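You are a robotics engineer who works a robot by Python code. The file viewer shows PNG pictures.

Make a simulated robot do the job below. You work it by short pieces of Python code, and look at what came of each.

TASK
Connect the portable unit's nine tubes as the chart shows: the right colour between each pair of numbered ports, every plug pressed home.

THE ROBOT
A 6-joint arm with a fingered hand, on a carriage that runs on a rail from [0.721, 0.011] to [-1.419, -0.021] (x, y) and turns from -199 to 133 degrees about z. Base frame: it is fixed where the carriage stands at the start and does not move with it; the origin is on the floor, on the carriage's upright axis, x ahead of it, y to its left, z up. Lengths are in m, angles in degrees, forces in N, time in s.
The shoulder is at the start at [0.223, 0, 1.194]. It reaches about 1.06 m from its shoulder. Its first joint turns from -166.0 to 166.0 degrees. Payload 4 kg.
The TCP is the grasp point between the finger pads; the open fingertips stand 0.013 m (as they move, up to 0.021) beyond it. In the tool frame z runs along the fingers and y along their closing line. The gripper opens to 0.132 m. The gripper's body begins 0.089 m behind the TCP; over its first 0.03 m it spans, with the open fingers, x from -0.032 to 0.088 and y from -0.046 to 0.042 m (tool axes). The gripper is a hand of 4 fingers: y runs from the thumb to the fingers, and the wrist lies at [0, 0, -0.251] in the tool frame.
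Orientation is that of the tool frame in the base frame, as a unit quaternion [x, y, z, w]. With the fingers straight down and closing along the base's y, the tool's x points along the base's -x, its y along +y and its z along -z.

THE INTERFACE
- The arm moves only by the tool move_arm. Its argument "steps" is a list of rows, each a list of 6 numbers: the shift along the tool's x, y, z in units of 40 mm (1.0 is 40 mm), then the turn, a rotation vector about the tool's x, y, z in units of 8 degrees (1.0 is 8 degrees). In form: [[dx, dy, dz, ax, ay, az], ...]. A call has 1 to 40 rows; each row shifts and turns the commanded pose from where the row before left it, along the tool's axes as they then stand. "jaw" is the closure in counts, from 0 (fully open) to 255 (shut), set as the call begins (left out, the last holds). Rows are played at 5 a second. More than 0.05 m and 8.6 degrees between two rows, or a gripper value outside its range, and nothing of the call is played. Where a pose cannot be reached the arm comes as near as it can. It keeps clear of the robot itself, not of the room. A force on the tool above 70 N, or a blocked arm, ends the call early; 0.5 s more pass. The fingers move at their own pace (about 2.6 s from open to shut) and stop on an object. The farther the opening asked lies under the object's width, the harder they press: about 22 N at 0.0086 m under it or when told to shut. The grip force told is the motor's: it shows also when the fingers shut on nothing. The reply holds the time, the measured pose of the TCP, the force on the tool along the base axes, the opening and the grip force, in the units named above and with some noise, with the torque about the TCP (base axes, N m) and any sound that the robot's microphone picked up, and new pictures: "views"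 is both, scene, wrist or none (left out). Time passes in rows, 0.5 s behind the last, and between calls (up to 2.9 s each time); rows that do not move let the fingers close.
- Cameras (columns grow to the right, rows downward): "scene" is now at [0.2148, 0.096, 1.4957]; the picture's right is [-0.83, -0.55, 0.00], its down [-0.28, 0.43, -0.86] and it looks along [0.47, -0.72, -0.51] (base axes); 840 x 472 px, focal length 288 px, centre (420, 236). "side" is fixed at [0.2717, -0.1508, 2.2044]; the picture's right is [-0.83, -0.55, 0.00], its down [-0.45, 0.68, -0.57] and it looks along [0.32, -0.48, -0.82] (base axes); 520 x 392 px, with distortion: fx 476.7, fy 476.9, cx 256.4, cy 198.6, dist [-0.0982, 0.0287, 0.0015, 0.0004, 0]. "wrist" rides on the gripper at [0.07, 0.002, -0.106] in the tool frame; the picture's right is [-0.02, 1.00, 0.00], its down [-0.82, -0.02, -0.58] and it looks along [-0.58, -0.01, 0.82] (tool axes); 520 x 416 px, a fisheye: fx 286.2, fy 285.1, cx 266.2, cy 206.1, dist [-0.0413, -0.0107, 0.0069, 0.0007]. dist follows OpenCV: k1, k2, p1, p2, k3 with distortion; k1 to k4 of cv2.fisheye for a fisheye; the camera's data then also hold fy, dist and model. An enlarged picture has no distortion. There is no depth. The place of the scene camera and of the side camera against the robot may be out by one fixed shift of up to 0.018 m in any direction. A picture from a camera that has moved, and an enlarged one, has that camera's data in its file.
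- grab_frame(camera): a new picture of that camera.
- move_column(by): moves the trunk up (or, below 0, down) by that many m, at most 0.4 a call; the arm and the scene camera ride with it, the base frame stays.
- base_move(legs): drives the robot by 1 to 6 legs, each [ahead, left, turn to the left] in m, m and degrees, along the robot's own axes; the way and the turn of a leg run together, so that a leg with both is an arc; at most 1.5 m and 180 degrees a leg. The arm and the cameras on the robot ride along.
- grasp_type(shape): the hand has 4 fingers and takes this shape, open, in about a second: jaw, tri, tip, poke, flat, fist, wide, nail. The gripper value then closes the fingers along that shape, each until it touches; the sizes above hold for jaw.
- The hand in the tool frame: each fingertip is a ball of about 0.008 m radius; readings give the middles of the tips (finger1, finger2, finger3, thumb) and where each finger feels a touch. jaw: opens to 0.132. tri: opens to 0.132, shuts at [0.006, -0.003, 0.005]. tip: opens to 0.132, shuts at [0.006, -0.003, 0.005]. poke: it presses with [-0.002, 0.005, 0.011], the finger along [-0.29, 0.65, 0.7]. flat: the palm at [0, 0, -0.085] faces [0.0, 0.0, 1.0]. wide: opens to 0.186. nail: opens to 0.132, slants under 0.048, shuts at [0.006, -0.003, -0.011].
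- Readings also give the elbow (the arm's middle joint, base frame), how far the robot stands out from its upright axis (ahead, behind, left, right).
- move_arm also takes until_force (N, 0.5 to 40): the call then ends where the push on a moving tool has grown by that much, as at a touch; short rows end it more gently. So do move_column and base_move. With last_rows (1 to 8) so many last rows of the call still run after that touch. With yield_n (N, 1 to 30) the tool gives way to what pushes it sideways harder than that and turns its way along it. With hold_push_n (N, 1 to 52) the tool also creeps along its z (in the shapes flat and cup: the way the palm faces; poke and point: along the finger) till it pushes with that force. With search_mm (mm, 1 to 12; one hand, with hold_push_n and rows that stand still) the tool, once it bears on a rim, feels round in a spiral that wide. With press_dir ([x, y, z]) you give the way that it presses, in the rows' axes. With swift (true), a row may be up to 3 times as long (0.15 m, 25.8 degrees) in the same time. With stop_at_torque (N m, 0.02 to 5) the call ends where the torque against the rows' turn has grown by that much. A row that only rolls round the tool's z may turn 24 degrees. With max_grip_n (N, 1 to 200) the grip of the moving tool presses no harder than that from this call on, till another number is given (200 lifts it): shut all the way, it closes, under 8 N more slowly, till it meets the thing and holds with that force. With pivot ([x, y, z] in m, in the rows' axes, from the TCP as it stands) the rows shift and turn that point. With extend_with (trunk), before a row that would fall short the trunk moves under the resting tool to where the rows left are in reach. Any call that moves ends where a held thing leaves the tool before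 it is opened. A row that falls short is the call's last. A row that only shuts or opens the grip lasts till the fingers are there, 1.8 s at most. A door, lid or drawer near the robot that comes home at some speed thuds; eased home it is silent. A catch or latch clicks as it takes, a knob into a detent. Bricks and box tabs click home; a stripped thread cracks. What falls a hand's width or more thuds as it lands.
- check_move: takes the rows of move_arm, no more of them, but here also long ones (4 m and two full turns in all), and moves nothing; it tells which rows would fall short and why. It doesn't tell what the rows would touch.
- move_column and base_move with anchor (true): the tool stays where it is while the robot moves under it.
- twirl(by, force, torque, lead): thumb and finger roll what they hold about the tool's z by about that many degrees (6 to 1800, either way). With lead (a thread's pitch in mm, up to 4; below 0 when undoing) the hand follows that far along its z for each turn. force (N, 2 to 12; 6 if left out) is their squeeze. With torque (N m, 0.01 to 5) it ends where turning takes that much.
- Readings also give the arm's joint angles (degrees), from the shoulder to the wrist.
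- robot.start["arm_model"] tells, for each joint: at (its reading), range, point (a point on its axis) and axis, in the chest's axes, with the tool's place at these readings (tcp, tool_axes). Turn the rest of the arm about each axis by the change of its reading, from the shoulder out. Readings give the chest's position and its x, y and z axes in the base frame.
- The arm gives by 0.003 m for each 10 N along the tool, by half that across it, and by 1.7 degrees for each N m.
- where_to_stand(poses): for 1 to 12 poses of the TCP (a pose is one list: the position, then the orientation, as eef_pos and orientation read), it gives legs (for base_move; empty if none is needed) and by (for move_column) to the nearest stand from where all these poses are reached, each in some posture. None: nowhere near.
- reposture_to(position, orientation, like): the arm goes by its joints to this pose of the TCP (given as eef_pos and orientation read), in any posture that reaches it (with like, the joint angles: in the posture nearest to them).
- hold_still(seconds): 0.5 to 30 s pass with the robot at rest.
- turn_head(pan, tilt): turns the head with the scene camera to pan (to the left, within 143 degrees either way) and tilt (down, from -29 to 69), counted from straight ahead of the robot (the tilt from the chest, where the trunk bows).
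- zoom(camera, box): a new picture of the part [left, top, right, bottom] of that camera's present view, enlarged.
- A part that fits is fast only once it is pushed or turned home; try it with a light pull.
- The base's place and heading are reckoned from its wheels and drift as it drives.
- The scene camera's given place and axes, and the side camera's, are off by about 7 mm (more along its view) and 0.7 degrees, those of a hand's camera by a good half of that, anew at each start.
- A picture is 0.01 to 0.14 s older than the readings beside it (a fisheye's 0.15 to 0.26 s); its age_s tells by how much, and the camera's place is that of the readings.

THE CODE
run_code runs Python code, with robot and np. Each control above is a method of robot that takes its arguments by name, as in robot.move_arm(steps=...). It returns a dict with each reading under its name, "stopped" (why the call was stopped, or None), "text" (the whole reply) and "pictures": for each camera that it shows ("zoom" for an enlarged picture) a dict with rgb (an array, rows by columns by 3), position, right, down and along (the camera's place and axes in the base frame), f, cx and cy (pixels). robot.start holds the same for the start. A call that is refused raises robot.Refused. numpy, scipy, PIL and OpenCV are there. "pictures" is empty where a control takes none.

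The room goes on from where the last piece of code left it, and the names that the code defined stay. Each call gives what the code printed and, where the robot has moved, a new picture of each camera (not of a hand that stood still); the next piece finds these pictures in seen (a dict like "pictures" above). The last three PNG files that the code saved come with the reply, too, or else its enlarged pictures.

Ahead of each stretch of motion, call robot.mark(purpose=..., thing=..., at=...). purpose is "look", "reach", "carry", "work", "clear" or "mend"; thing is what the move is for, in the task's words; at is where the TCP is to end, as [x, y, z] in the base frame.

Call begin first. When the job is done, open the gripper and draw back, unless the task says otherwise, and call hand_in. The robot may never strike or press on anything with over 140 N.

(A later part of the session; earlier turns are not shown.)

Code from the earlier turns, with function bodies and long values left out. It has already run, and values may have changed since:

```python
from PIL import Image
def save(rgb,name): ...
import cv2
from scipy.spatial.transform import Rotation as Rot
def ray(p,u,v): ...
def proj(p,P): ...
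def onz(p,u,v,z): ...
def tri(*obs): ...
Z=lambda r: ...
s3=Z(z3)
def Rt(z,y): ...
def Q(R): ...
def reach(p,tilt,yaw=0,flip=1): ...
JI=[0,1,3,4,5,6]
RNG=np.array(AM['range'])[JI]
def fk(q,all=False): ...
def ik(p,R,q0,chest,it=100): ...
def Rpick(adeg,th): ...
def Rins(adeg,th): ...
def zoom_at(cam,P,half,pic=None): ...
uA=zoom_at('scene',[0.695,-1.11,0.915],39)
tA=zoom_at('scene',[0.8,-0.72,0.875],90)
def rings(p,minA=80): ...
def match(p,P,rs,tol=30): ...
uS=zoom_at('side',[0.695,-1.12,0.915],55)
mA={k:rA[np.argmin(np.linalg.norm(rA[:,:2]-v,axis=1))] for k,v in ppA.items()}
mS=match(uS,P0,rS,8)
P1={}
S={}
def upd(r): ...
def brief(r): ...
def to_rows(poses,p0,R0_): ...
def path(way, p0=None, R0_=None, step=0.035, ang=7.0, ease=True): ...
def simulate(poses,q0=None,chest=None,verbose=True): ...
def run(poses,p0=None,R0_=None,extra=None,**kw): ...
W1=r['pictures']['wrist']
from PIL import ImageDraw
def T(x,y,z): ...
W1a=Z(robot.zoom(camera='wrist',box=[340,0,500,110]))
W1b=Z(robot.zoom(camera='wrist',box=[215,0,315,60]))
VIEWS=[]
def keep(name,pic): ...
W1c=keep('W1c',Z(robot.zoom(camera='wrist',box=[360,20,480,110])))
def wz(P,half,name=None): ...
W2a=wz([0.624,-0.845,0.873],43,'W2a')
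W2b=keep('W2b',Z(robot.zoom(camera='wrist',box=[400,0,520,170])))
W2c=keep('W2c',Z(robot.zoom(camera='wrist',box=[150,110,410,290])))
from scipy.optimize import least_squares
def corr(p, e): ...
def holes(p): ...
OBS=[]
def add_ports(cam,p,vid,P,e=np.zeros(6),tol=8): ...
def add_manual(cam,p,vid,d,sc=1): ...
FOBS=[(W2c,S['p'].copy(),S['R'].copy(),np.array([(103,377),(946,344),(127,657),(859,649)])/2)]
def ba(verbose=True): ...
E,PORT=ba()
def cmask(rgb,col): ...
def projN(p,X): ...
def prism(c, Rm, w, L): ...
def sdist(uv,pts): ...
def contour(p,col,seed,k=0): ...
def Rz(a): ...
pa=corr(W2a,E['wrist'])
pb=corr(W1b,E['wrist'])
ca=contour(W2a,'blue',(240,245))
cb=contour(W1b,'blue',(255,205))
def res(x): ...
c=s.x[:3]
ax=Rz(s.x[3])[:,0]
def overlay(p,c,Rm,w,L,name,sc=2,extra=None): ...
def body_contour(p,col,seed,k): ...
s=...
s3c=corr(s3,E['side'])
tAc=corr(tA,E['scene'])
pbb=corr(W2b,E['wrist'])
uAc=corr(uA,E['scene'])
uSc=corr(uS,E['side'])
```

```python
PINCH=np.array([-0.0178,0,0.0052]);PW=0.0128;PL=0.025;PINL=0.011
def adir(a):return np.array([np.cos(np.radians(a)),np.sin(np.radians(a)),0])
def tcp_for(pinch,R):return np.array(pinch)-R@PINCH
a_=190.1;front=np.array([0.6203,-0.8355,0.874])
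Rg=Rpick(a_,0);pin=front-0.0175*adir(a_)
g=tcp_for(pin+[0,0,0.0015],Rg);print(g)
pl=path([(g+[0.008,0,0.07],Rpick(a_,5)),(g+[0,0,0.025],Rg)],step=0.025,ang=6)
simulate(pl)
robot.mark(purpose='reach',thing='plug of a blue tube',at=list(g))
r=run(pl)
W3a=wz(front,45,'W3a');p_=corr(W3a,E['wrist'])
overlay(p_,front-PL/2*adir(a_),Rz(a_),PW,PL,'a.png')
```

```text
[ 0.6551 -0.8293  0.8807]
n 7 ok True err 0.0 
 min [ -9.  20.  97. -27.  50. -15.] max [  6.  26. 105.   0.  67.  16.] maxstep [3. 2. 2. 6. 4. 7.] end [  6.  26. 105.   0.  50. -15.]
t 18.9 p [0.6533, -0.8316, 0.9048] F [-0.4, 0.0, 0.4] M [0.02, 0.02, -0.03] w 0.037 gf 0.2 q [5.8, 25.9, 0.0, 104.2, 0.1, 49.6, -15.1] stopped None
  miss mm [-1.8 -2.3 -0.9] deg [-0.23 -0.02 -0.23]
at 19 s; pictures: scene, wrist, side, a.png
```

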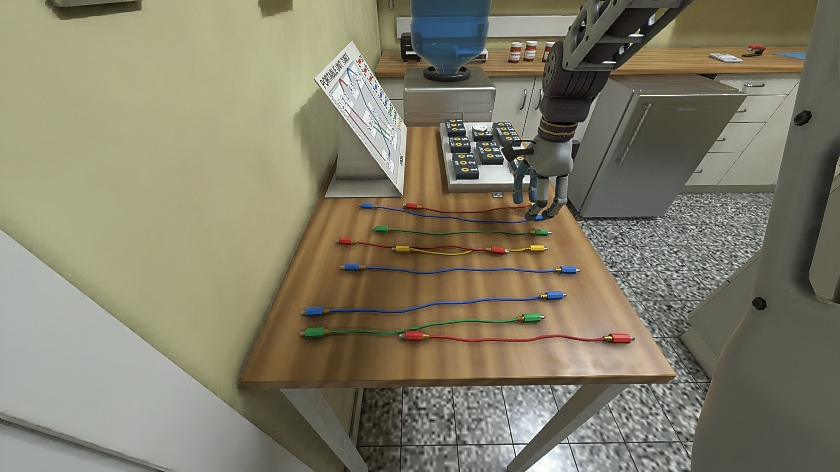

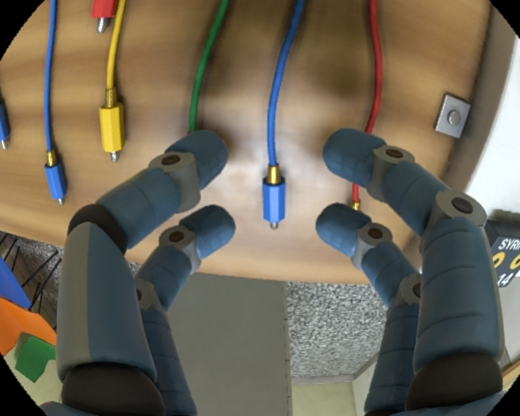

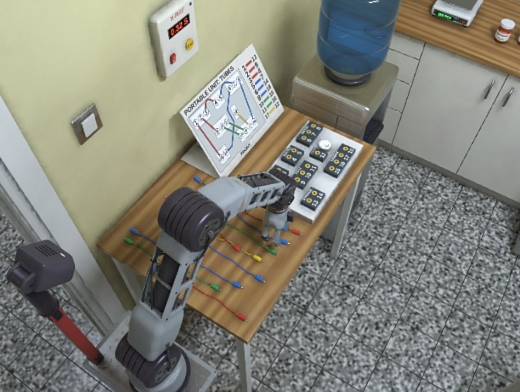

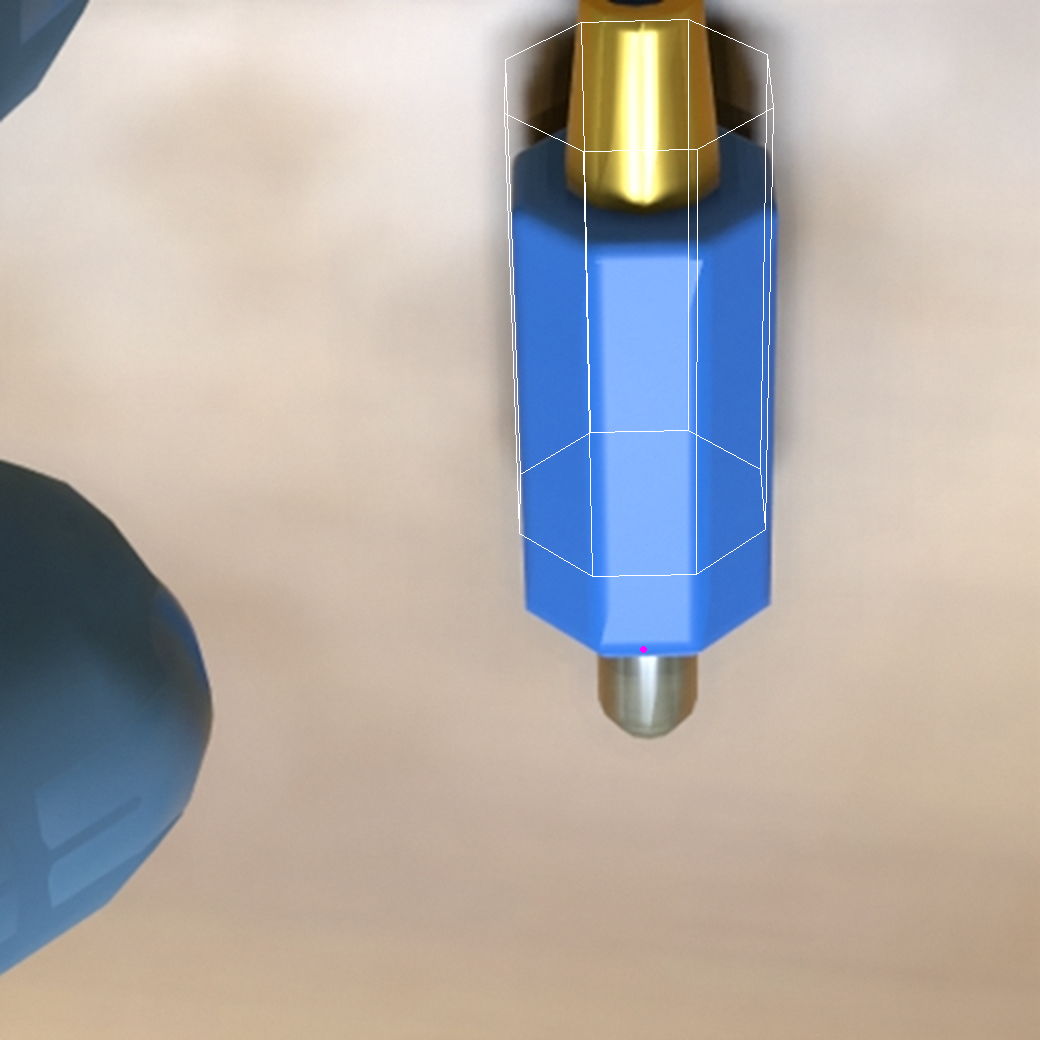

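```python
W3b=keep('W3b',Z(robot.zoom(camera='wrist',box=[410,70,500,160])))
W3c=keep('W3c',Z(robot.zoom(camera='wrist',box=[130,120,420,280])))
W3d=keep('W3d',Z(robot.zoom(camera='wrist',box=[460,190,520,290])))
Image.fromarray(np.hstack([W3b['rgb'],W3d['rgb']])).save('a.png')
Image.fromarray(W3c['rgb']).resize((1040,1040),Image.LANCZOS).save('b.png')
print(W3a['position'],S['p']+S['R']@np.array([0.07,0.002,-0.106]))
for v in VIEWS:
    B=np.column_stack([v['pic'][k] for k in('right','down','along')])
    print(v['name'],v['R'].T@(v['pic']['position']-v['p']),np.degrees(Rot.from_matrix(v['R'].T@B).as_rotvec()))
```

```text
[ 0.7213 -0.8215  1.013 ] [ 0.7226 -0.8211  1.0108]
W1a [ 0.0681  0.0023 -0.1068] [-27.3074 -28.131   88.2195]
W1b [ 0.0681  0.0023 -0.1068] [-27.3074 -28.131   88.2195]
W1c [ 0.0681  0.0023 -0.1068] [-27.3074 -28.131   88.2195]
W2a [ 0.0679  0.002  -0.1068] [-27.2309 -27.988   88.2954]
W2b [ 0.0679  0.002  -0.1068] [-27.2309 -27.988   88.2954]
W2c [ 0.0679  0.002  -0.1068] [-27.2309 -27.988   88.2954]
W3a [ 0.0687  0.0021 -0.1082] [-27.4642 -28.0312  88.2506]
W3b [ 0.0687  0.0021 -0.1082] [-27.4642 -28.0312  88.2506]
W3c [ 0.0687  0.0021 -0.1082] [-27.4642 -28.0312  88.2506]
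W3d [ 0.0687  0.0021 -0.1082] [-27.4642 -28.0312  88.2506]
at 19 s; pictures: a.png, b.png
```

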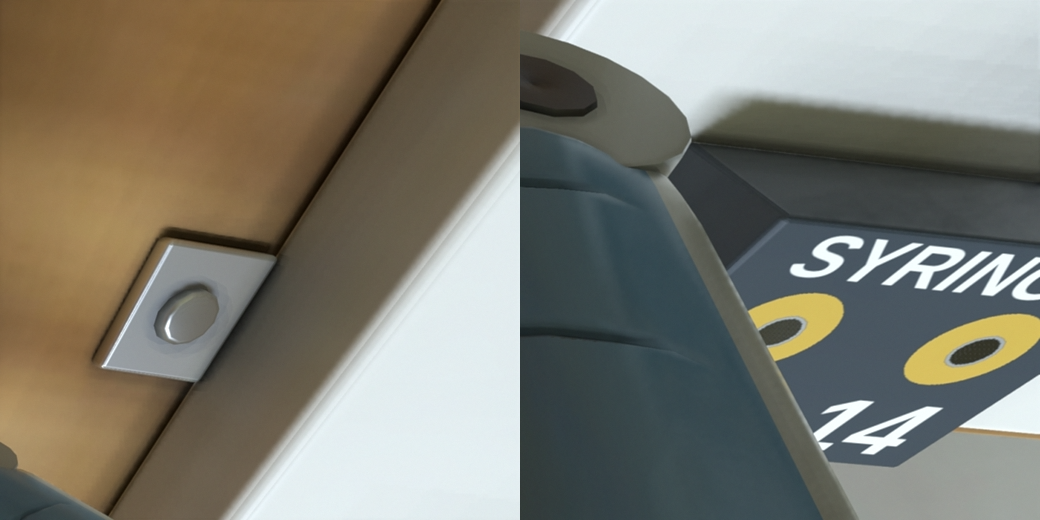

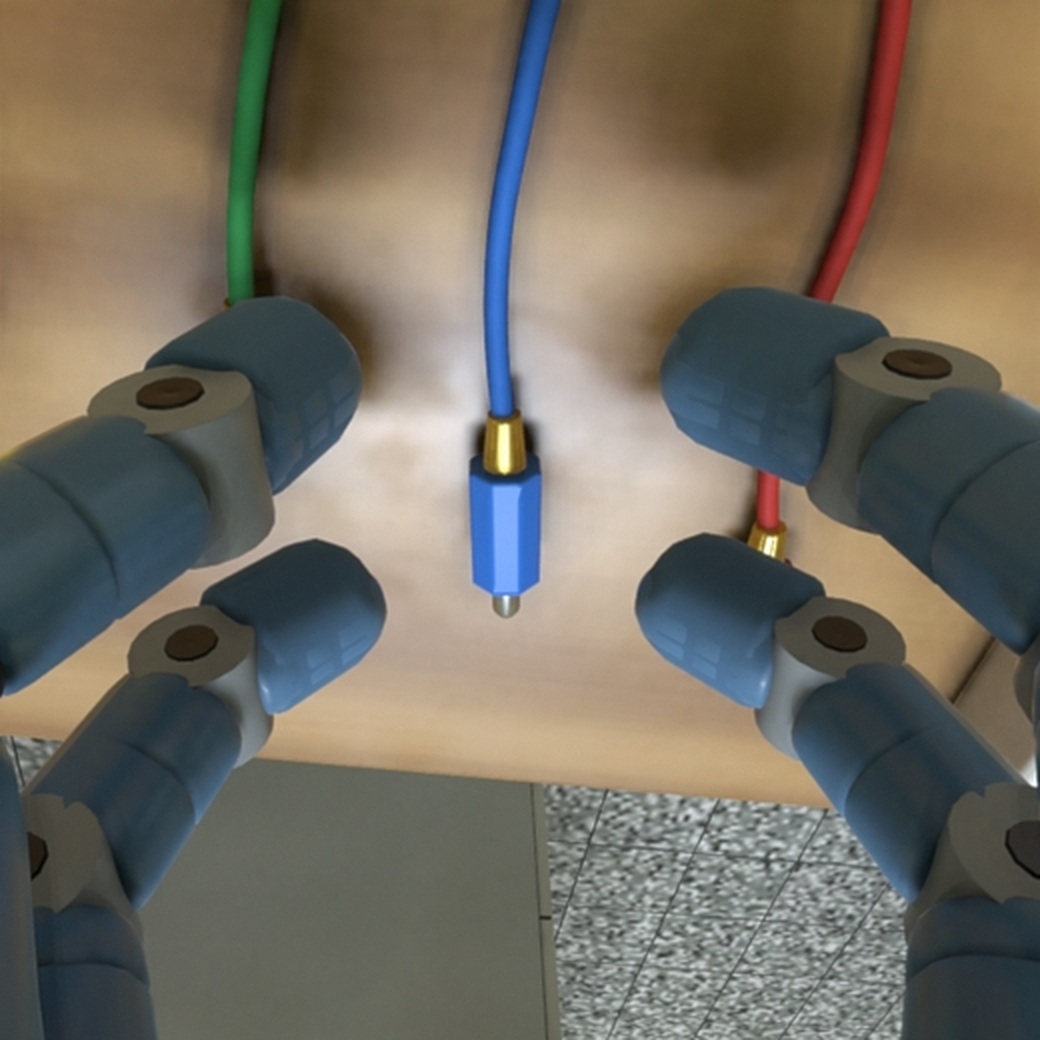

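```python
def ob(cam,p,vid,key,uv,sc=1):OBS.append((cam,p,vid,key,np.array(uv,float)/sc))
ob('wrist',W1b,'W1','b3tf',(518,533),2);ob('wrist',W2a,'W2','b3tf',(497,627),2);ob('wrist',W3a,'W3','b3tf',(650,654),2)
ob('wrist',W2a,'W2','b3tr',(468,376),2);ob('wrist',W3a,'W3','b3tr',(644,245),2)
ob('wrist',W2b,'W2','screw',(189,728),2);ob('scene',tA,'uA','screw',(486,93));ob('side',uS,'uS','screw',(154,356));ob('wrist',W1a,'W1','screw',(19,298));ob('wrist',W3b,'W3','screw',(189,313))
ob('wrist',W3d,'W3',14,(975-520,353));ob('wrist',W3d,'W3',13,(783-520,330))
ob('wrist',W1b,'W1','r3tf',(845,679),2);ob('wrist',W2c,'W2','r3tf',(628,231),2)
ob('wrist',W1b,'W1','g2tf',(166,399),2);ob('wrist',W2c,'W2','g2tf',(229,114),2)
FOBS.append((W3c,S['p'].copy(),S['R'].copy(),np.array([(169,392),(918,363),(191,642),(839,634)])/2))
def ba(verbose=True,ztab=None):
    vids=sorted({o[2] for o in OBS if o[0]=='wrist'});ex=sorted({o[3] for o in OBS if isinstance(o[3],str)})
    n0=58+6*len(vids)
    def unpack(x):
        E={'wrist':x[0:6],'scene':x[6:12],'side':x[12:18]};z=x[18]
        P={k:np.r_[x[19+2*(k-1):21+2*(k-1)],z] for k in range(1,19)}
        for i,k in enumerate(ex):P[k]=x[n0+3*i:n0+3*i+3]
        F=x[55:58];V={v:x[58+6*i:64+6*i] for i,v in enumerate(vids)}
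        return E,P,F,V
    def res(x):
        E,P,F,V=unpack(x);r=[];cache={}
        for cam,p,vid,k,uv in OBS:
            if id(p) not in cache:cache[id(p)]=corr(p,E[cam]+(V[vid] if cam=='wrist' else 0))
            r+=list((projN(cache[id(p)],[P[k]])[0]-uv)/(0.8 if not isinstance(k,str) else 1.2))
        for p,tp,tR,uv in FOBS:
            pc=corr(p,E['wrist'])
            for (dx,sy),u in zip([(0,-1),(0,1),(-0.0352,-1),(-0.0352,1)],uv):
                r+=list((projN(pc,[tp+tR@np.array([F[0]+dx,sy*F[1],F[2]])])[0]-u)/3)
        r+=list(E['wrist']/([0.004]*3+[0.006]*3))+list(E['scene']/([0.012]*3+[0.012]*3))+list(E['side']/([0.014]*3+[0.014]*3))
        r+=list((F-[0.027,0.04,-0.02])/[0.002,0.01,0.01])
        for v in V.values():r+=list(v/([0.0005]*3+[0.0015]*3))
        tops=[P[k][2] for k in ex if k.endswith('tf') or k.endswith('tr')]
        r+=[(t-(np.mean(tops) if ztab is None else ztab+0.0128))/0.0004 for t in tops]
        return np.array(r)
    X0=[tri(*[(corr(o[1],E[o[0]]),*o[4]) for o in OBS if o[3]==k])[0] for k in ex]
    x0=np.r_[E['wrist'],E['scene'],E['side'],PORT[1][2],np.array([PORT[k][:2] for k in range(1,19)]).ravel(),0.027,0.04,-0.02,np.zeros(6*len(vids)),np.ravel(X0)]
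    s=least_squares(res,x0,x_scale=0.001,loss='soft_l1',f_scale=2.0)
    En,P,F,V=unpack(s.x);sd=np.sqrt(np.diag(np.linalg.inv(s.jac.T@s.jac)))
    if verbose:
        print('rms',np.sqrt(np.mean(s.fun**2)).round(2),'max',np.abs(s.fun).max().round(1),'F',F)
        for c in En:print(c,(En[c][:3]*1000).round(1),np.degrees(En[c][3:]).round(2))
        print('sd wrist',(sd[:3]*1000).round(1),np.degrees(sd[3:6]).round(2),'z',sd[18].round(4),'p8',sd[33:35])
        for v in V:print(v,(V[v][:3]*1000).round(1),np.degrees(V[v][3:]).round(2))
        print({k:P[k] for k in [1,8,13,18]+ex})
    return En,P
E,PORT=ba()
for nm,p_ in (('W2a',W2a),('W3a',W3a)):
    pc=corr(p_,E['wrist']);print(nm,[onz(pc,*o[4],PORT['b3tf'][2]) for o in OBS if o[1] is p_])
```

```text
rms 0.71 max 5.3 F [ 0.0264  0.0391 -0.0153]
wrist [-6.1 -2.7  8.5] [-0.4  -0.07 -0.47]
scene [ 2.3  7.7 16.7] [-0.11  0.18  0.61]
side [ 1.5 -5.3 -5.9] [-0.17 -0.24 -0.03]
sd wrist [0.6 1.7 1.9] [0.19 0.2  0.16] z 0.0022 p8 [0.0024 0.0026]
W1 [-0.7  0.2  0.2] [-0.06 -0.04 -0.11]
W2 [ 0.5  0.1 -0.1] [-0.    0.02  0.01]
W3 [ 0.1 -0.3 -0. ] [0.03 0.01 0.04]
{1: array([ 0.779 , -0.9756,  0.9083]), 8: array([ 0.7832, -1.2994,  0.9083]), 13: array([ 0.6269, -0.9961,  0.9083]), 18: array([ 0.6303, -1.2659,  0.9083]), 'b3tf': array([ 0.6135, -0.8372,  0.8731]), 'b3tr': array([ 0.6382, -0.8327,  0.8729]), 'g2tf': array([ 0.6262, -0.7855,  0.873 ]), 'r3tf': array([ 0.5978, -0.8908,  0.873 ]), 'screw': array([ 0.7009, -0.9303,  0.8666])}
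W2a [array([ 0.6135, -0.8364,  0.8731]), array([ 0.6385, -0.8322,  0.8731])]
W3a [array([ 0.613 , -0.8372,  0.8731]), array([ 0.6377, -0.8326,  0.8731])]
at 19 s; pictures: none, as the robot has not moved
```

```python
for i in range(3):
    g_=robot.grab_frame(camera='wrist');print(g_.keys() if i==0 else '',g_['pictures']['wrist']['position'],g_['pictures']['wrist']['along'],g_['text'])
c=robot.check_move(steps=[[0,0,0,0,0,0]]);print(c)
print([T(*f).round(4) for f in S['r']['fingertips']])
pp_,RR=fk(S['q']);print(S['chest'][0]+S['chest'][1]@pp_,S['p'])
```

```text
dict_keys(['stopped', 'text', 'taken', 'pictures']) [ 0.7213 -0.8215  1.013 ] [-0.5713 -0.0894 -0.8158] taken
 [ 0.7213 -0.8215  1.013 ] [-0.5713 -0.0894 -0.8158] taken
 [ 0.7213 -0.8215  1.013 ] [-0.5713 -0.0894 -0.8158] taken
{'stopped': None, 'text': 'every row is in reach\nfingertips at the last pose, as now bent (base frame): [[0.677, -0.852, 0.9], [0.641, -0.858, 0.901], [0.632, -0.807, 0.9], [0.668, -0.801, 0.9]]', 'every row is in reach': '', 'fingertips at the last pose, as now bent (base frame)': [[0.677, -0.852, 0.9], [0.641, -0.858, 0.901], [0.632, -0.807, 0.9], [0.668, -0.801, 0.9]], 'pictures': {}}
[array([ 0.6745, -0.8548,  0.8991]), array([ 0.6396, -0.8597,  0.8998]), array([ 0.6319, -0.8094,  0.8993]), array([ 0.6662, -0.8031,  0.9001])]
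[ 0.6526 -0.8322  0.9057] [ 0.6533 -0.8316  0.9048]
at 19 s; pictures: scene, wrist, side
```

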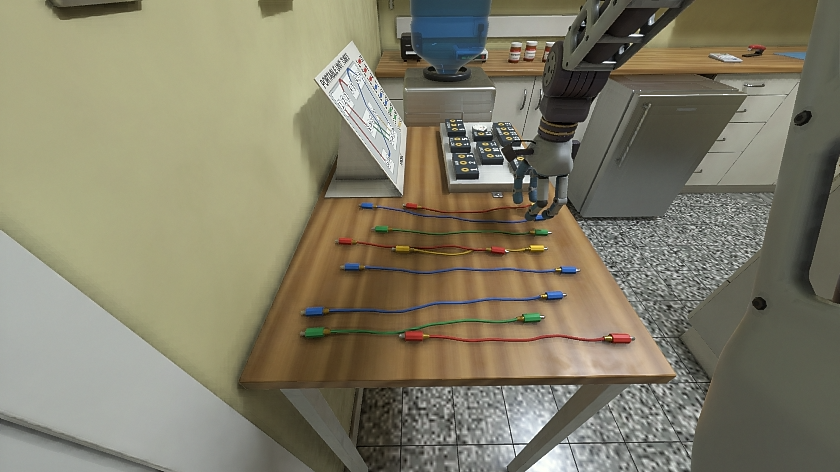

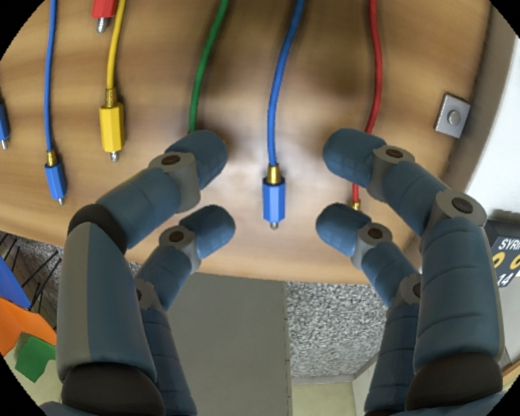

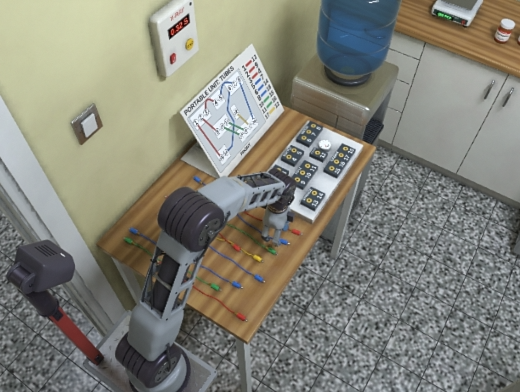

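```python
print(W1['position'],W1a['position'])
print(seen['wrist']['position'],W3a['position'])
for v in VIEWS[::3]:
    print(v['name'],v['p'],v['pic']['position']-(v['p']+v['R']@np.array([0.07,0.002,-0.106])))
print(r['pictures'].keys(), r['text'])
```

```text
[ 0.7967 -0.8324  1.278 ] [ 0.7967 -0.8324  1.278 ]
[ 0.7213 -0.8215  1.013 ] [ 0.7213 -0.8215  1.013 ]
W1a [ 0.6903 -0.841   1.2098] [-0.0013 -0.0005  0.0015]
W2a [ 0.6886 -0.8402  1.0217] [-0.0016 -0.0001  0.0016]
W3a [ 0.6533 -0.8316  0.9048] [-0.0013 -0.0004  0.0022]
W3d [ 0.6533 -0.8316  0.9048] [-0.0013 -0.0004  0.0022]
dict_keys([]) time: 18.9
eef_pos: [0.6533, -0.8316, 0.9048]
orientation: [0.996, 0.086, 0.0, 0.002]
wrist_force: [-0.4, 0.0, 0.4]
moment: [0.02, 0.02, -0.03]
gripper_width: 0.037
finger_force: 0.2
shape: tip
fingertips: [[0.0169, 0.0265, 0.0058], [-0.0183, 0.0253, 0.0051], [-0.0173, -0.0256, 0.0054], [0.0176, -0.0259, 0.0046]]
joint angles: [5.8, 25.9, 0.0, 104.2, 0.1, 49.6, -15.1]
elbow: [0.6801, -0.5195, 1.3702]
joints allow a turn about the tool's z of: [180.0, -150.0]
trunk travel left (down, up): [-0.319, 0.31]
robot x, y, heading: [0.6954, 0.0099, -89.2]
stands out: [0.909, 0.3, 0.255, 2.346]
chest position: [0.7002, -0.2984, 1.0047]
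chest axes: [[0.0118, -0.9999, 0.0], [0.9999, 0.0118, 0.0], [0.0, 0.0, 1.0]]
head pan, tilt: [0.0, 42.1]
at 19 s; pictures: none, as the robot has not moved
```

```python
BN=Rot.from_rotvec(np.radians([-27.33,-28.05,88.25])).as_matrix();OFF=np.array([0.07,0.002,-0.106])
def tool_from_cam(p):
    B=np.column_stack([p['right'],p['down'],p['along']]);u_,s_,v_=np.linalg.svd(B);R=(u_@v_)@BN.T
    return np.array(p['position'])-R@OFF,R
def upd(r):
    S['r']=r;S['pe']=np.array(r['eef_pos']);S['Re']=Rot.from_quat(r['orientation']).as_matrix()
    S['q']=np.array(r['joint angles'])[JI]
    S['chest']=(np.array(r['chest position']),np.array(r['chest axes']).T)
    S['wpic']=robot.grab_frame(camera='wrist')['pictures']['wrist'];S['wt']=r['time']
    S['p'],S['R']=tool_from_cam(S['wpic'])
    return r
def wz(P,half,name=None):
    u,v=proj(corr(S['wpic'],E['wrist']),P)
    box=[max(0,u-half),max(0,v-half),min(520,u+half),min(416,v+half)]
    z=Z(robot.zoom(camera='wrist',box=[float(x) for x in box]))
    if name:keep(name,z)
    return z
upd(r)
FOBS=[(p,*tool_from_cam(p),uv) for p,_,_,uv in FOBS]
E,PORT=ba()
pc=corr(W3a,E['wrist']);zt=PORT['b3tf'][2]
fr=onz(pc,325,327,zt);re=onz(pc,322,122.5,zt);a_=np.degrees(np.arctan2(*(fr-re)[1::-1]))%360;print(fr,re,a_)
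Rg=Rpick(a_,0);g=tcp_for(fr-0.0175*adir(a_)+[0,0,-0.0128+0.008],Rg);print(g,S['p'])
pl=path([(g+[0,0,0.012],Rg),(g+[0,0,-0.008],Rg)],step=0.003,ease=False)
r=run(pl,jaw=205,until_force=2.5)
print(S['p'],r['text'])
```

```text
rms 0.7 max 5.4 F [ 0.0272  0.0391 -0.0139]
wrist [-6.  -1.9  8.9] [-0.4  -0.06 -0.47]
scene [ 3.1  7.5 15.8] [-0.11  0.18  0.6 ]
side [ 2.  -4.9 -7.6] [-0.16 -0.23 -0.04]
sd wrist [0.6 1.7 1.9] [0.19 0.2  0.16] z 0.0022 p8 [0.0024 0.0026]
W1 [-0.7  0.2  0.2] [-0.06 -0.04 -0.11]
W2 [ 0.6 -0.  -0. ] [0.   0.02 0.  ]
W3 [ 0.1 -0.3 -0.1] [0.03 0.01 0.04]
{1: array([ 0.7783, -0.976 ,  0.9084]), 8: array([ 0.7825, -1.3001,  0.9084]), 13: array([ 0.626 , -0.9965,  0.9084]), 18: array([ 0.6294, -1.2666,  0.9084]), 'b3tf': array([ 0.6127, -0.8374,  0.8733]), 'b3tr': array([ 0.6373, -0.8329,  0.8731]), 'g2tf': array([ 0.6253, -0.7857,  0.8732]), 'r3tf': array([ 0.5969, -0.8911,  0.8732]), 'screw': array([ 0.7   , -0.9306,  0.8667])}
[ 0.6122 -0.8374  0.8733] [ 0.6369 -0.8328  0.8733] 190.46152555644173
[ 0.6469 -0.8309  0.8737] [ 0.6519 -0.8322  0.9071]
t 21.9 p [0.6508, -0.8289, 0.8751] F [0.5, -0.1, -0.3] M [0.0, -0.01, -0.02] w 0.0255 gf 0.0 q [6.1, 28.1, 0.0, 106.0, 0.0, 46.1, -15.8] stopped stopped in row 13: the force on the tool changed by as much as was asked; the commanded pose now lies on the row's line, as far along as the tool got
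  miss mm [2.3 1.3 9.6] deg [ 0.15  0.04 -0.03]
[ 0.6492 -0.8296  0.8752] time: 21.9
eef_pos: [0.6508, -0.8289, 0.8751]
orientation: [0.996, 0.091, 0.001, -0.001]
wrist_force: [0.5, -0.1, -0.3]
moment: [0.0, -0.01, -0.02]
gripper_width: 0.0255
finger_force: 0.0
shape: tip
fingertips: [[0.0178, 0.0213, 0.0053], [-0.0182, 0.0204, 0.0045], [-0.0174, -0.0216, 0.0054], [0.0175, -0.0205, 0.0048]]
touch: [-, [-0.019, 0.0204, 0.0148], -, -]
joint angles: [6.1, 28.1, 0.0, 106.0, 0.0, 46.1, -15.8]
elbow: [0.6761, -0.5301, 1.3594]
joints allow a turn about the tool's z of: [180.0, -150.0]
trunk travel left (down, up): [-0.319, 0.309]
robot x, y, heading: [0.6954, 0.0099, -89.2]
stands out: [0.901, 0.3, 0.255, 2.346]
chest position: [0.7001, -0.2984, 1.0047]
chest axes: [[0.0118, -0.9999, 0.0], [0.9999, 0.0118, 0.0], [0.0, 0.0, 1.0]]
head pan, tilt: [0.0, 42.1]
stopped in row 13: the force on the tool changed by as much as was asked; the commanded pose now lies on the row's line, as far along as the tool got
at 22 s; pictures: scene, wrist, side
```

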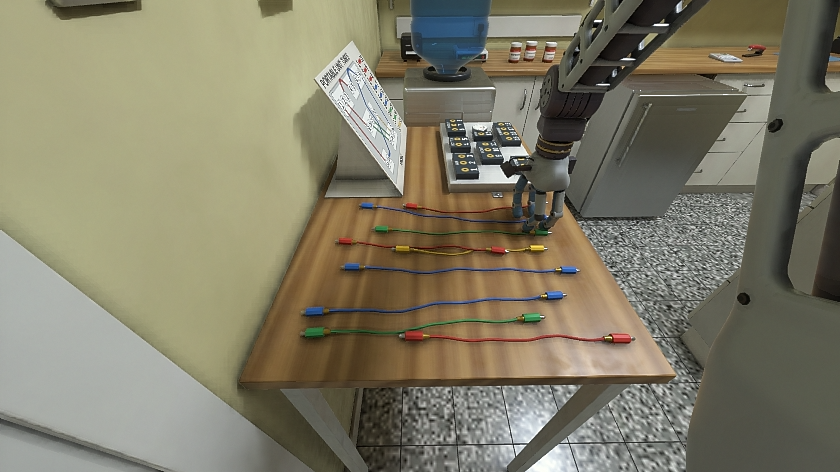

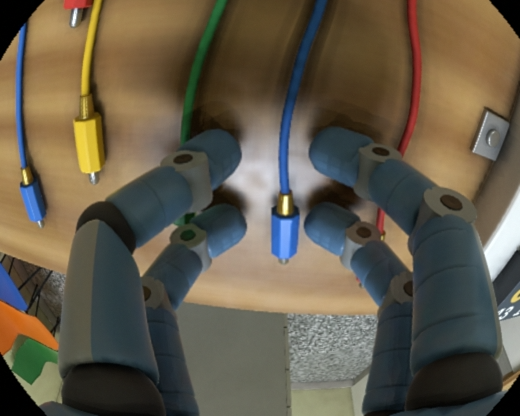

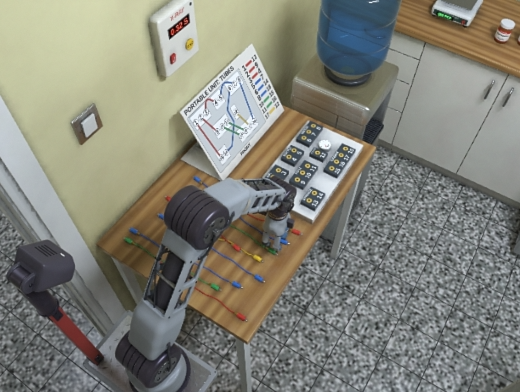

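```python
ZT=0.8604
W4=keep('W4',Z(robot.zoom(camera='wrist',box=[215,160,345,290])))
W4c=keep('W4c',Z(robot.zoom(camera='wrist',box=[150,120,410,280])))
pc=corr(W4,E['wrist'])
ex=[T(0,0,0)+S['R']@np.array([x,0,0.0052]) for x in (-0.0178,0.0178)]+[T(*f) for f in S['r']['fingertips']]
overlay(pc,(fr+re)/2-[0,0,0.0064],Rz(a_),PW,PL,'a.png',extra=ex)
pc=corr(W4c,E['wrist'])
ex+=[T(0.0272+dx,sy*0.034,-0.0139) for dx in (0,-0.0352) for sy in (-1,1)]
overlay(pc,(fr+re)/2-[0,0,0.0064],Rz(a_),PW,PL,'b.png',extra=ex)
for p,tp,tR,uv in FOBS:
    pc=corr(p,E['wrist'])
    print([ (projN(pc,[tp+tR@np.array([0.0272+dx,sy*0.0391,-0.0139])])[0]-u).round(1) for (dx,sy),u in zip([(0,-1),(0,1),(-0.0352,-1),(-0.0352,1)],uv)])
print(S['R'].T@(fr-S['p']),S['R'].T@(re-S['p']))
```

```text
[array([-8.3, -4.6]), array([-0.5,  5.6]), array([16.2, -1. ]), array([ 0.5, -0.5])]
[array([-7.2, -3.4]), array([-1.1,  5.5]), array([14.2, -1. ]), array([ 0.7, -0.2])]
[-0.0378  0.0009  0.002 ] [-0.0126  0.0009  0.002 ]
at 22 s; pictures: a.png, b.png
```

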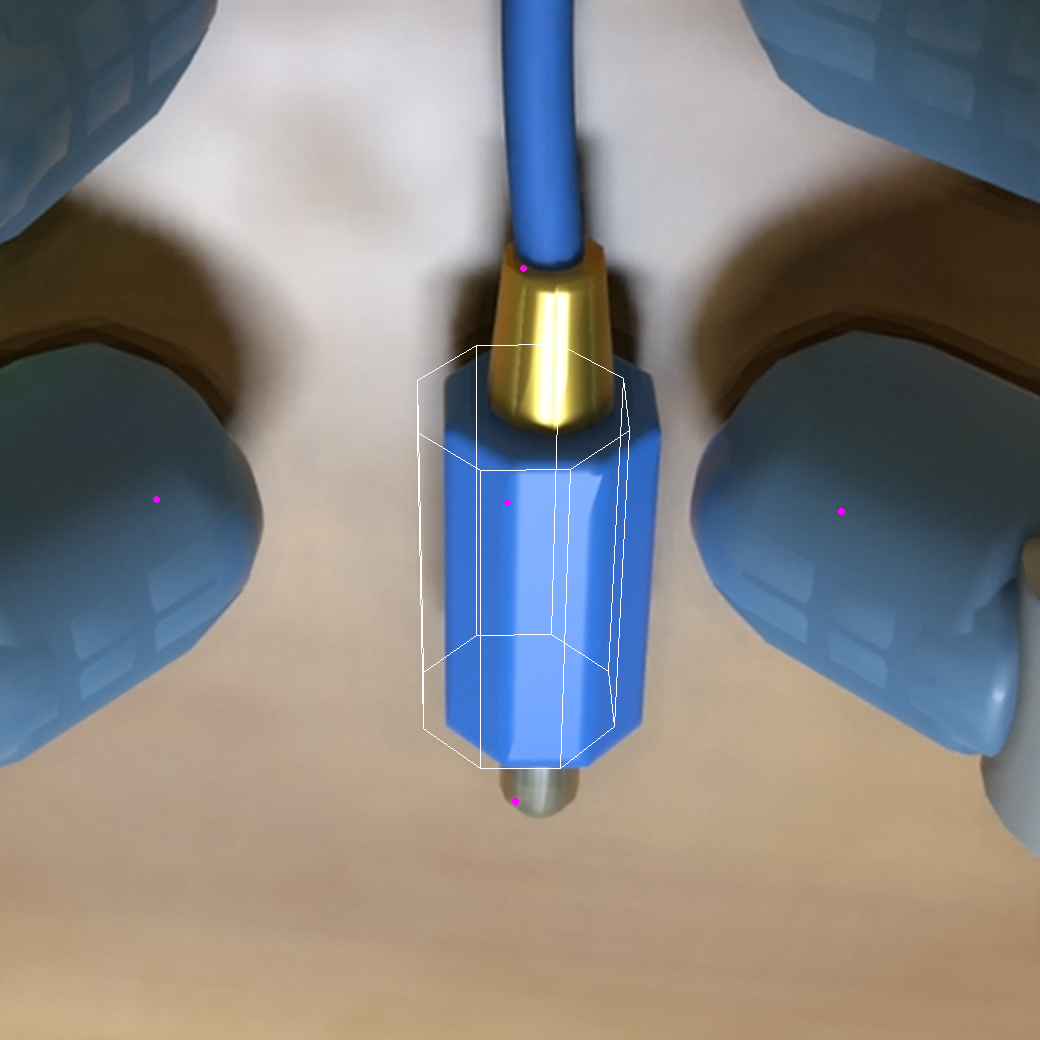

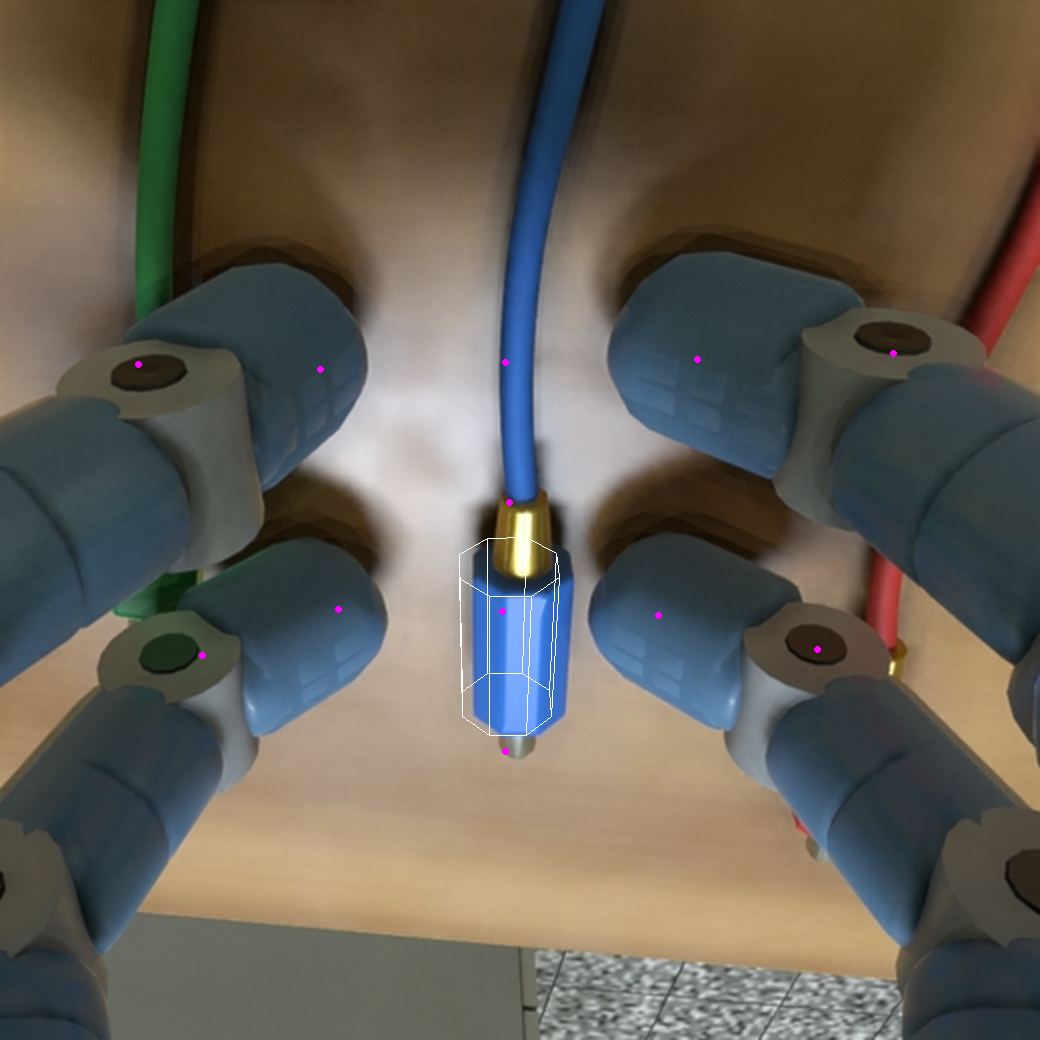

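```python
PINCH=np.array([-0.0180,-0.0018,0.005])
robot.mark(purpose='reach',thing='plug of a blue tube',at=list(S['p']+S['R']@[-0.001,0.004,0]))
r=upd(robot.move_arm(steps=[[-0.001/0.04,0.0035/0.04,0,0,0,0]]+[[0]*6]*3,jaw=245))
print(r['text'])
W5=keep('W5',Z(robot.zoom(camera='wrist',box=[210,130,350,290])))
```

```text
time: 23.2
eef_pos: [0.6499, -0.8304, 0.8756]
orientation: [0.996, 0.091, 0.001, -0.001]
wrist_force: [-0.5, 0.1, 0.4]
mean force: [0.3, -0.26, 0.78]
moment: [-0.03, 0.03, 0.0]
gripper_width: 0.0082
finger_force: 9.5
shape: tip
fingertips: [[0.0174, 0.0046, 0.0024], [-0.0174, 0.0121, 0.0055], [-0.0176, -0.0121, 0.0053], [0.0173, -0.0067, 0.003]]
touch: [-, [-0.0186, 0.0066, 0.0051], [-0.0191, -0.0062, 0.0047], -]
joint angles: [6.2, 28.5, 0.0, 105.4, 0.0, 46.3, -15.9]
elbow: [0.6763, -0.5348, 1.3588]
joints allow a turn about the tool's z of: [180.0, -150.0]
trunk travel left (down, up): [-0.319, 0.309]
robot x, y, heading: [0.6954, 0.0099, -89.2]
stands out: [0.898, 0.3, 0.255, 2.346]
chest position: [0.7002, -0.2984, 1.0047]
chest axes: [[0.0118, -0.9999, 0.0], [0.9999, 0.0118, 0.0], [0.0, 0.0, 1.0]]
head pan, tilt: [0.0, 42.1]
at 23 s; pictures: scene, wrist, side, 154_zoom.png
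```

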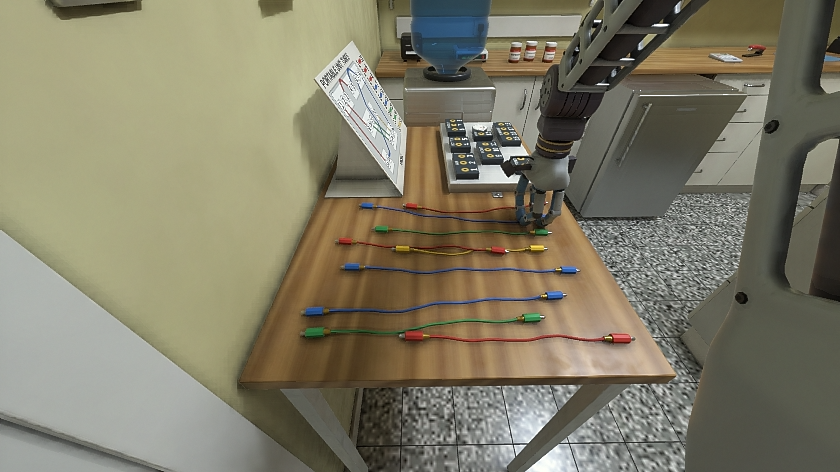

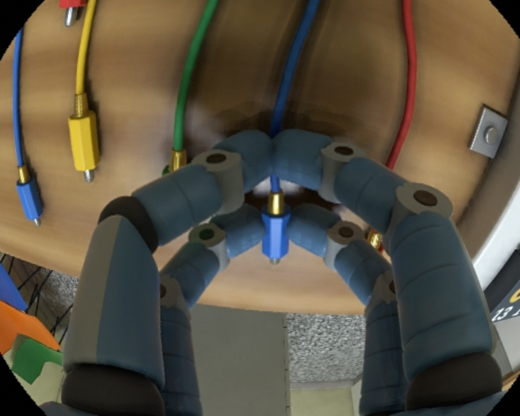

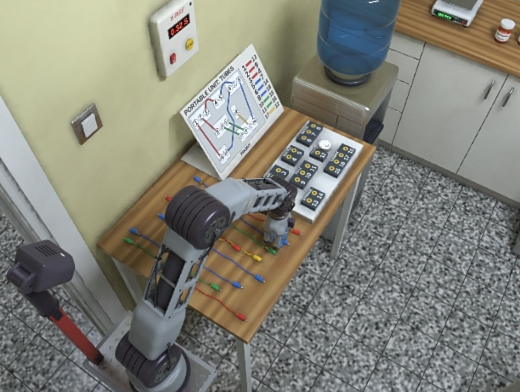

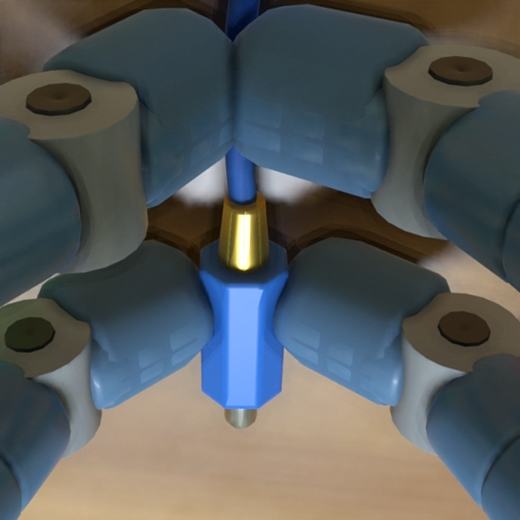

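```python
from scipy.interpolate import PchipInterpolator
def fkw(q,chest=None):
    cp,cR=chest or S['chest'];p,R=fk(q);return cp+cR@p,cR@R
def ikw(p,R,seed):
    q,e=ik(p,R,seed,S['chest'])
    if e>1e-3 or (q<RNG[:,0]+1).any() or (q>RNG[:,1]-1).any():print('IK trouble',q.round(0),round(e,4))
    return q
def ik_branch(p,R,sign,j7=None):
    # solution with the wrist's pitch of the given sign, elbow up
    best=None
    w=S['chest'][1].T@(np.array(p)-0.2514*R[:,2]-S['chest'][0]);j1=-np.degrees(np.arctan2(w[1],w[0]))
    for j5 in (0,-60,60):
        for s7 in ((0,90,150) if j7 is None else (j7,)):
            q,e=ik(p,R,[j1,40,80,j5,40*sign,s7],S['chest'])
            q[3]=(q[3]+180)%360-180;q[5]=(q[5]+180)%360-180
            if e<1e-3 and q[4]*sign>0 and q[2]>11:return q
    print('no IK',p);return None
def jpath(qs,step=0.04,ang=7.5,jstep=12,pre=None,end=None):
    # joint-space curve from the present joints through qs; gives tool poses
    Qw=np.array([S['q']]+list(qs));F=[fkw(q) for q in Qw]
    seg=[max(np.linalg.norm(F[i+1][0]-F[i][0])/step,np.degrees(Rot.from_matrix(F[i][1].T@F[i+1][1]).magnitude())/ang,1e-2) for i in range(len(qs))]
    t=np.r_[0,np.cumsum(seg)];cs=PchipInterpolator(t,Qw)
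    s=np.linspace(0,t[-1],300);Qd=cs(s);F=[fkw(q) for q in Qd];P=np.array([f[0] for f in F]);RR=Rot.from_matrix(np.array([f[1] for f in F]))
    c=np.maximum.reduce([np.linalg.norm(np.diff(P,axis=0),axis=1)/step,np.degrees((RR[:-1].inv()*RR[1:]).magnitude())/ang,np.abs(np.diff(Qd,axis=0)).max(1)/jstep])
    c=np.r_[0,np.cumsum(c+1e-9)];n=max(1,int(np.ceil(c[-1])));w=np.r_[0.3,0.7,np.ones(max(n-2,0)),0.7,0.3] if n>=3 else np.ones(n)
    u=np.cumsum(w)/w.sum();ss=np.clip(np.interp(u*c[-1],c,s),0,t[-1])
    dp=S['p']-P[0];dr=Rot.from_matrix(S['R']@F[0][1].T).as_rotvec()
    out=[]
    for q,uu in zip(cs(ss),u):
        p,R=fkw(q);out.append((p+dp*(1-uu),Rot.from_rotvec(dr*(1-uu)).as_matrix()@R))
    return out,cs(ss)
q1=ikw(S['p']+[0.003,0,0.04],S['R'],S['q'])
q2=ikw([0.76,-0.84,1.10],Rpick(130,-15),q1)
pl,Qs=jpath([q1,q2],step=0.03)
print(Qs.round(0))
print(robot.check_move(steps=to_rows(pl,S['p'],S['R']))['text'])
robot.mark(purpose='carry',thing='plug of a blue tube, to port 8',at=[0.782,-1.295,0.945])
r=run(pl);print(r['text'])
W6=keep('W6',Z(robot.zoom(camera='wrist',box=[210,130,350,290])))
h=zoom_at('scene',[0.82,-0.85,1.0],110)
```

```text
[[  6.  28. 105.  -0.  47. -16.]
 [  6.  26. 104.  -0.  50. -16.]
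 [  6.  24. 103.   0.  53. -15.]
 [  5.  22. 102.   0.  55. -13.]
 [  5.  20. 100.   1.  57.  -8.]
 [  4.  18.  99.   2.  58.  -1.]
 [  3.  16.  98.   3.  59.   6.]
 [  2.  15.  98.   5.  60.  13.]
 [  2.  14.  97.   6.  61.  20.]
 [  1.  13.  97.   7.  61.  27.]
 [  0.  12.  96.   8.  61.  34.]
 [ -1.  12.  96.   9.  62.  41.]
 [ -1.  11.  96.  10.  62.  46.]
 [ -1.  11.  96.  10.  62.  48.]]
every row is in reach
fingertips at the last pose, as now bent (base frame): [[0.77, -0.857, 1.103], [0.742, -0.836, 1.09], [0.761, -0.821, 1.09], [0.779, -0.85, 1.102]]
t 23.9 p [0.6495, -0.8313, 0.875] F [-0.2, -0.2, 3.0] M [0.06, 0.09, -0.01] w 0.0056 gf 0.1 q [6.2, 28.4, 0.0, 105.4, -0.1, 46.4, -15.9] stopped stopped in row 2: the held thing left the tool; the commanded pose is now the measured one
  miss mm [-112.4    8.9 -224. ] deg [ 5.49 14.77 60.07]
time: 23.9
eef_pos: [0.6495, -0.8313, 0.875]
orientation: [0.996, 0.091, 0.001, -0.001]
wrist_force: [-0.2, -0.2, 3.0]
moment: [0.06, 0.09, -0.01]
gripper_width: 0.0056
finger_force: 0.1
shape: tip
fingertips: [[0.0181, 0.0099, 0.0049], [-0.0182, 0.0129, 0.0065], [-0.0176, -0.0122, 0.006], [0.0187, -0.0097, 0.0048]]
touch: [-, [-0.018, 0.0069, 0.0061], [-0.0178, -0.0106, 0.0116], -]
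joint angles: [6.2, 28.4, 0.0, 105.4, -0.1, 46.4, -15.9]
elbow: [0.6781, -0.5343, 1.3599]
joints allow a turn about the tool's z of: [180.0, -150.0]
trunk travel left (down, up): [-0.319, 0.309]
robot x, y, heading: [0.6954, 0.0099, -89.2]
stands out: [0.898, 0.3, 0.255, 2.346]
chest position: [0.7002, -0.2984, 1.0047]
chest axes: [[0.0118, -0.9999, 0.0], [0.9999, 0.0118, 0.0], [0.0, 0.0, 1.0]]
head pan, tilt: [0.0, 42.1]
stopped in row 2: the held thing left the tool; the commanded pose is now the measured one
at 24 s; pictures: scene, wrist, side, 159_zoom.png, 161_zoom.png
```

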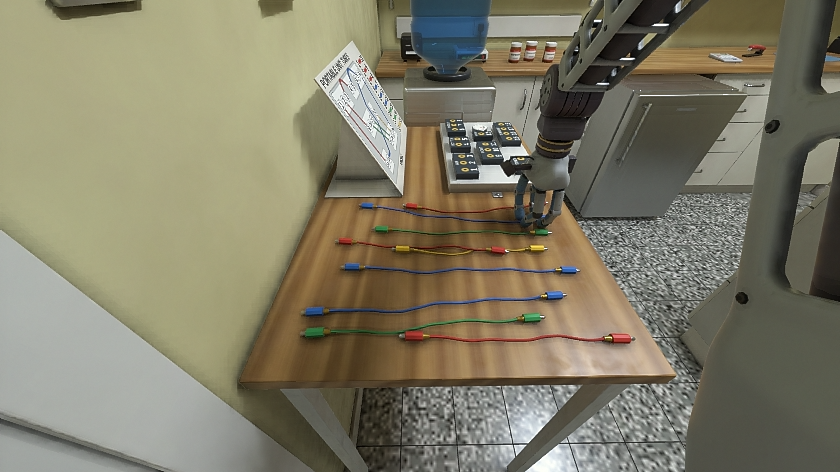

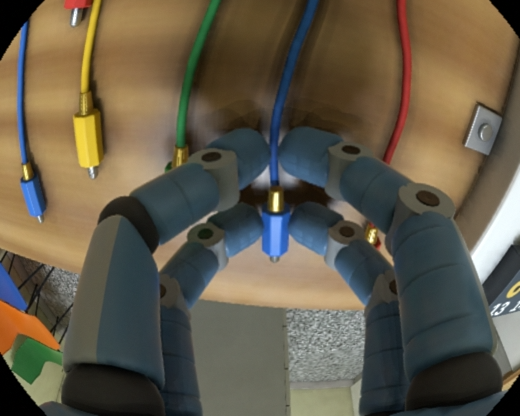

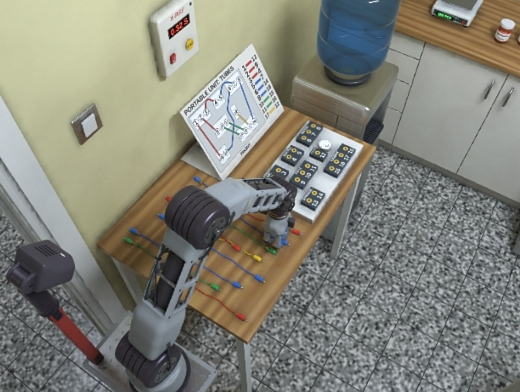

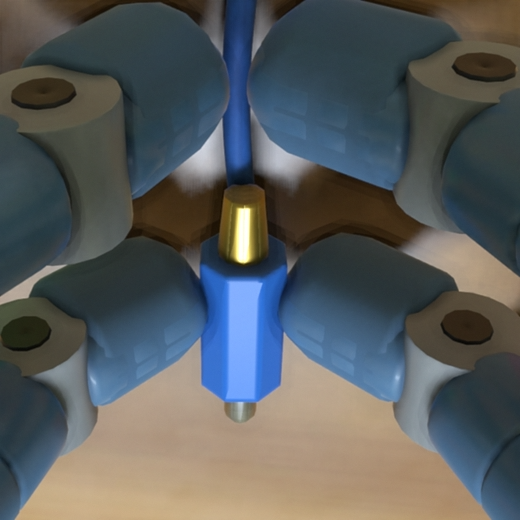

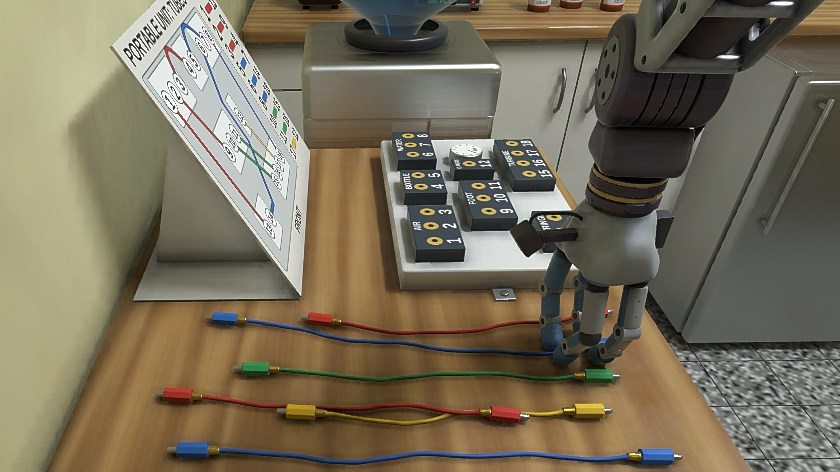

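```python
robot.mark(purpose='mend',thing='grip on the blue plug',at=list(S['p']))
r=upd(robot.move_arm(steps=[[0]*6]*4,jaw=255))
print(r['text'])
W6=keep('W6b',Z(robot.zoom(camera='wrist',box=[210,130,350,290])))
```

```text
time: 25.1
eef_pos: [0.6495, -0.8312, 0.8749]
orientation: [0.996, 0.091, 0.001, -0.001]
wrist_force: [0.7, 0.0, 0.1]
mean force: [0.02, 0.15, 0.07]
moment: [-0.02, 0.01, 0.04]
gripper_width: 0.0007
finger_force: 21.5
shape: tip
fingertips: [[0.0182, 0.0038, 0.0037], [-0.0186, 0.0115, 0.0043], [-0.0174, -0.011, 0.0056], [0.0184, -0.0052, 0.0048]]
touch: [-, [-0.0176, 0.0064, 0.0053], [-0.018, -0.008, 0.0055], -]
joint angles: [6.2, 28.4, 0.0, 105.4, 0.0, 46.4, -15.9]
elbow: [0.6777, -0.5346, 1.3595]
joints allow a turn about the tool's z of: [180.0, -150.0]
trunk travel left (down, up): [-0.319, 0.309]
robot x, y, heading: [0.6954, 0.0099, -89.2]
stands out: [0.897, 0.3, 0.255, 2.346]
chest position: [0.7002, -0.2984, 1.0047]
chest axes: [[0.0118, -0.9999, 0.0], [0.9999, 0.0118, 0.0], [0.0, 0.0, 1.0]]
head pan, tilt: [0.0, 42.1]
at 25 s; pictures: scene, wrist, side, 165_zoom.png
```

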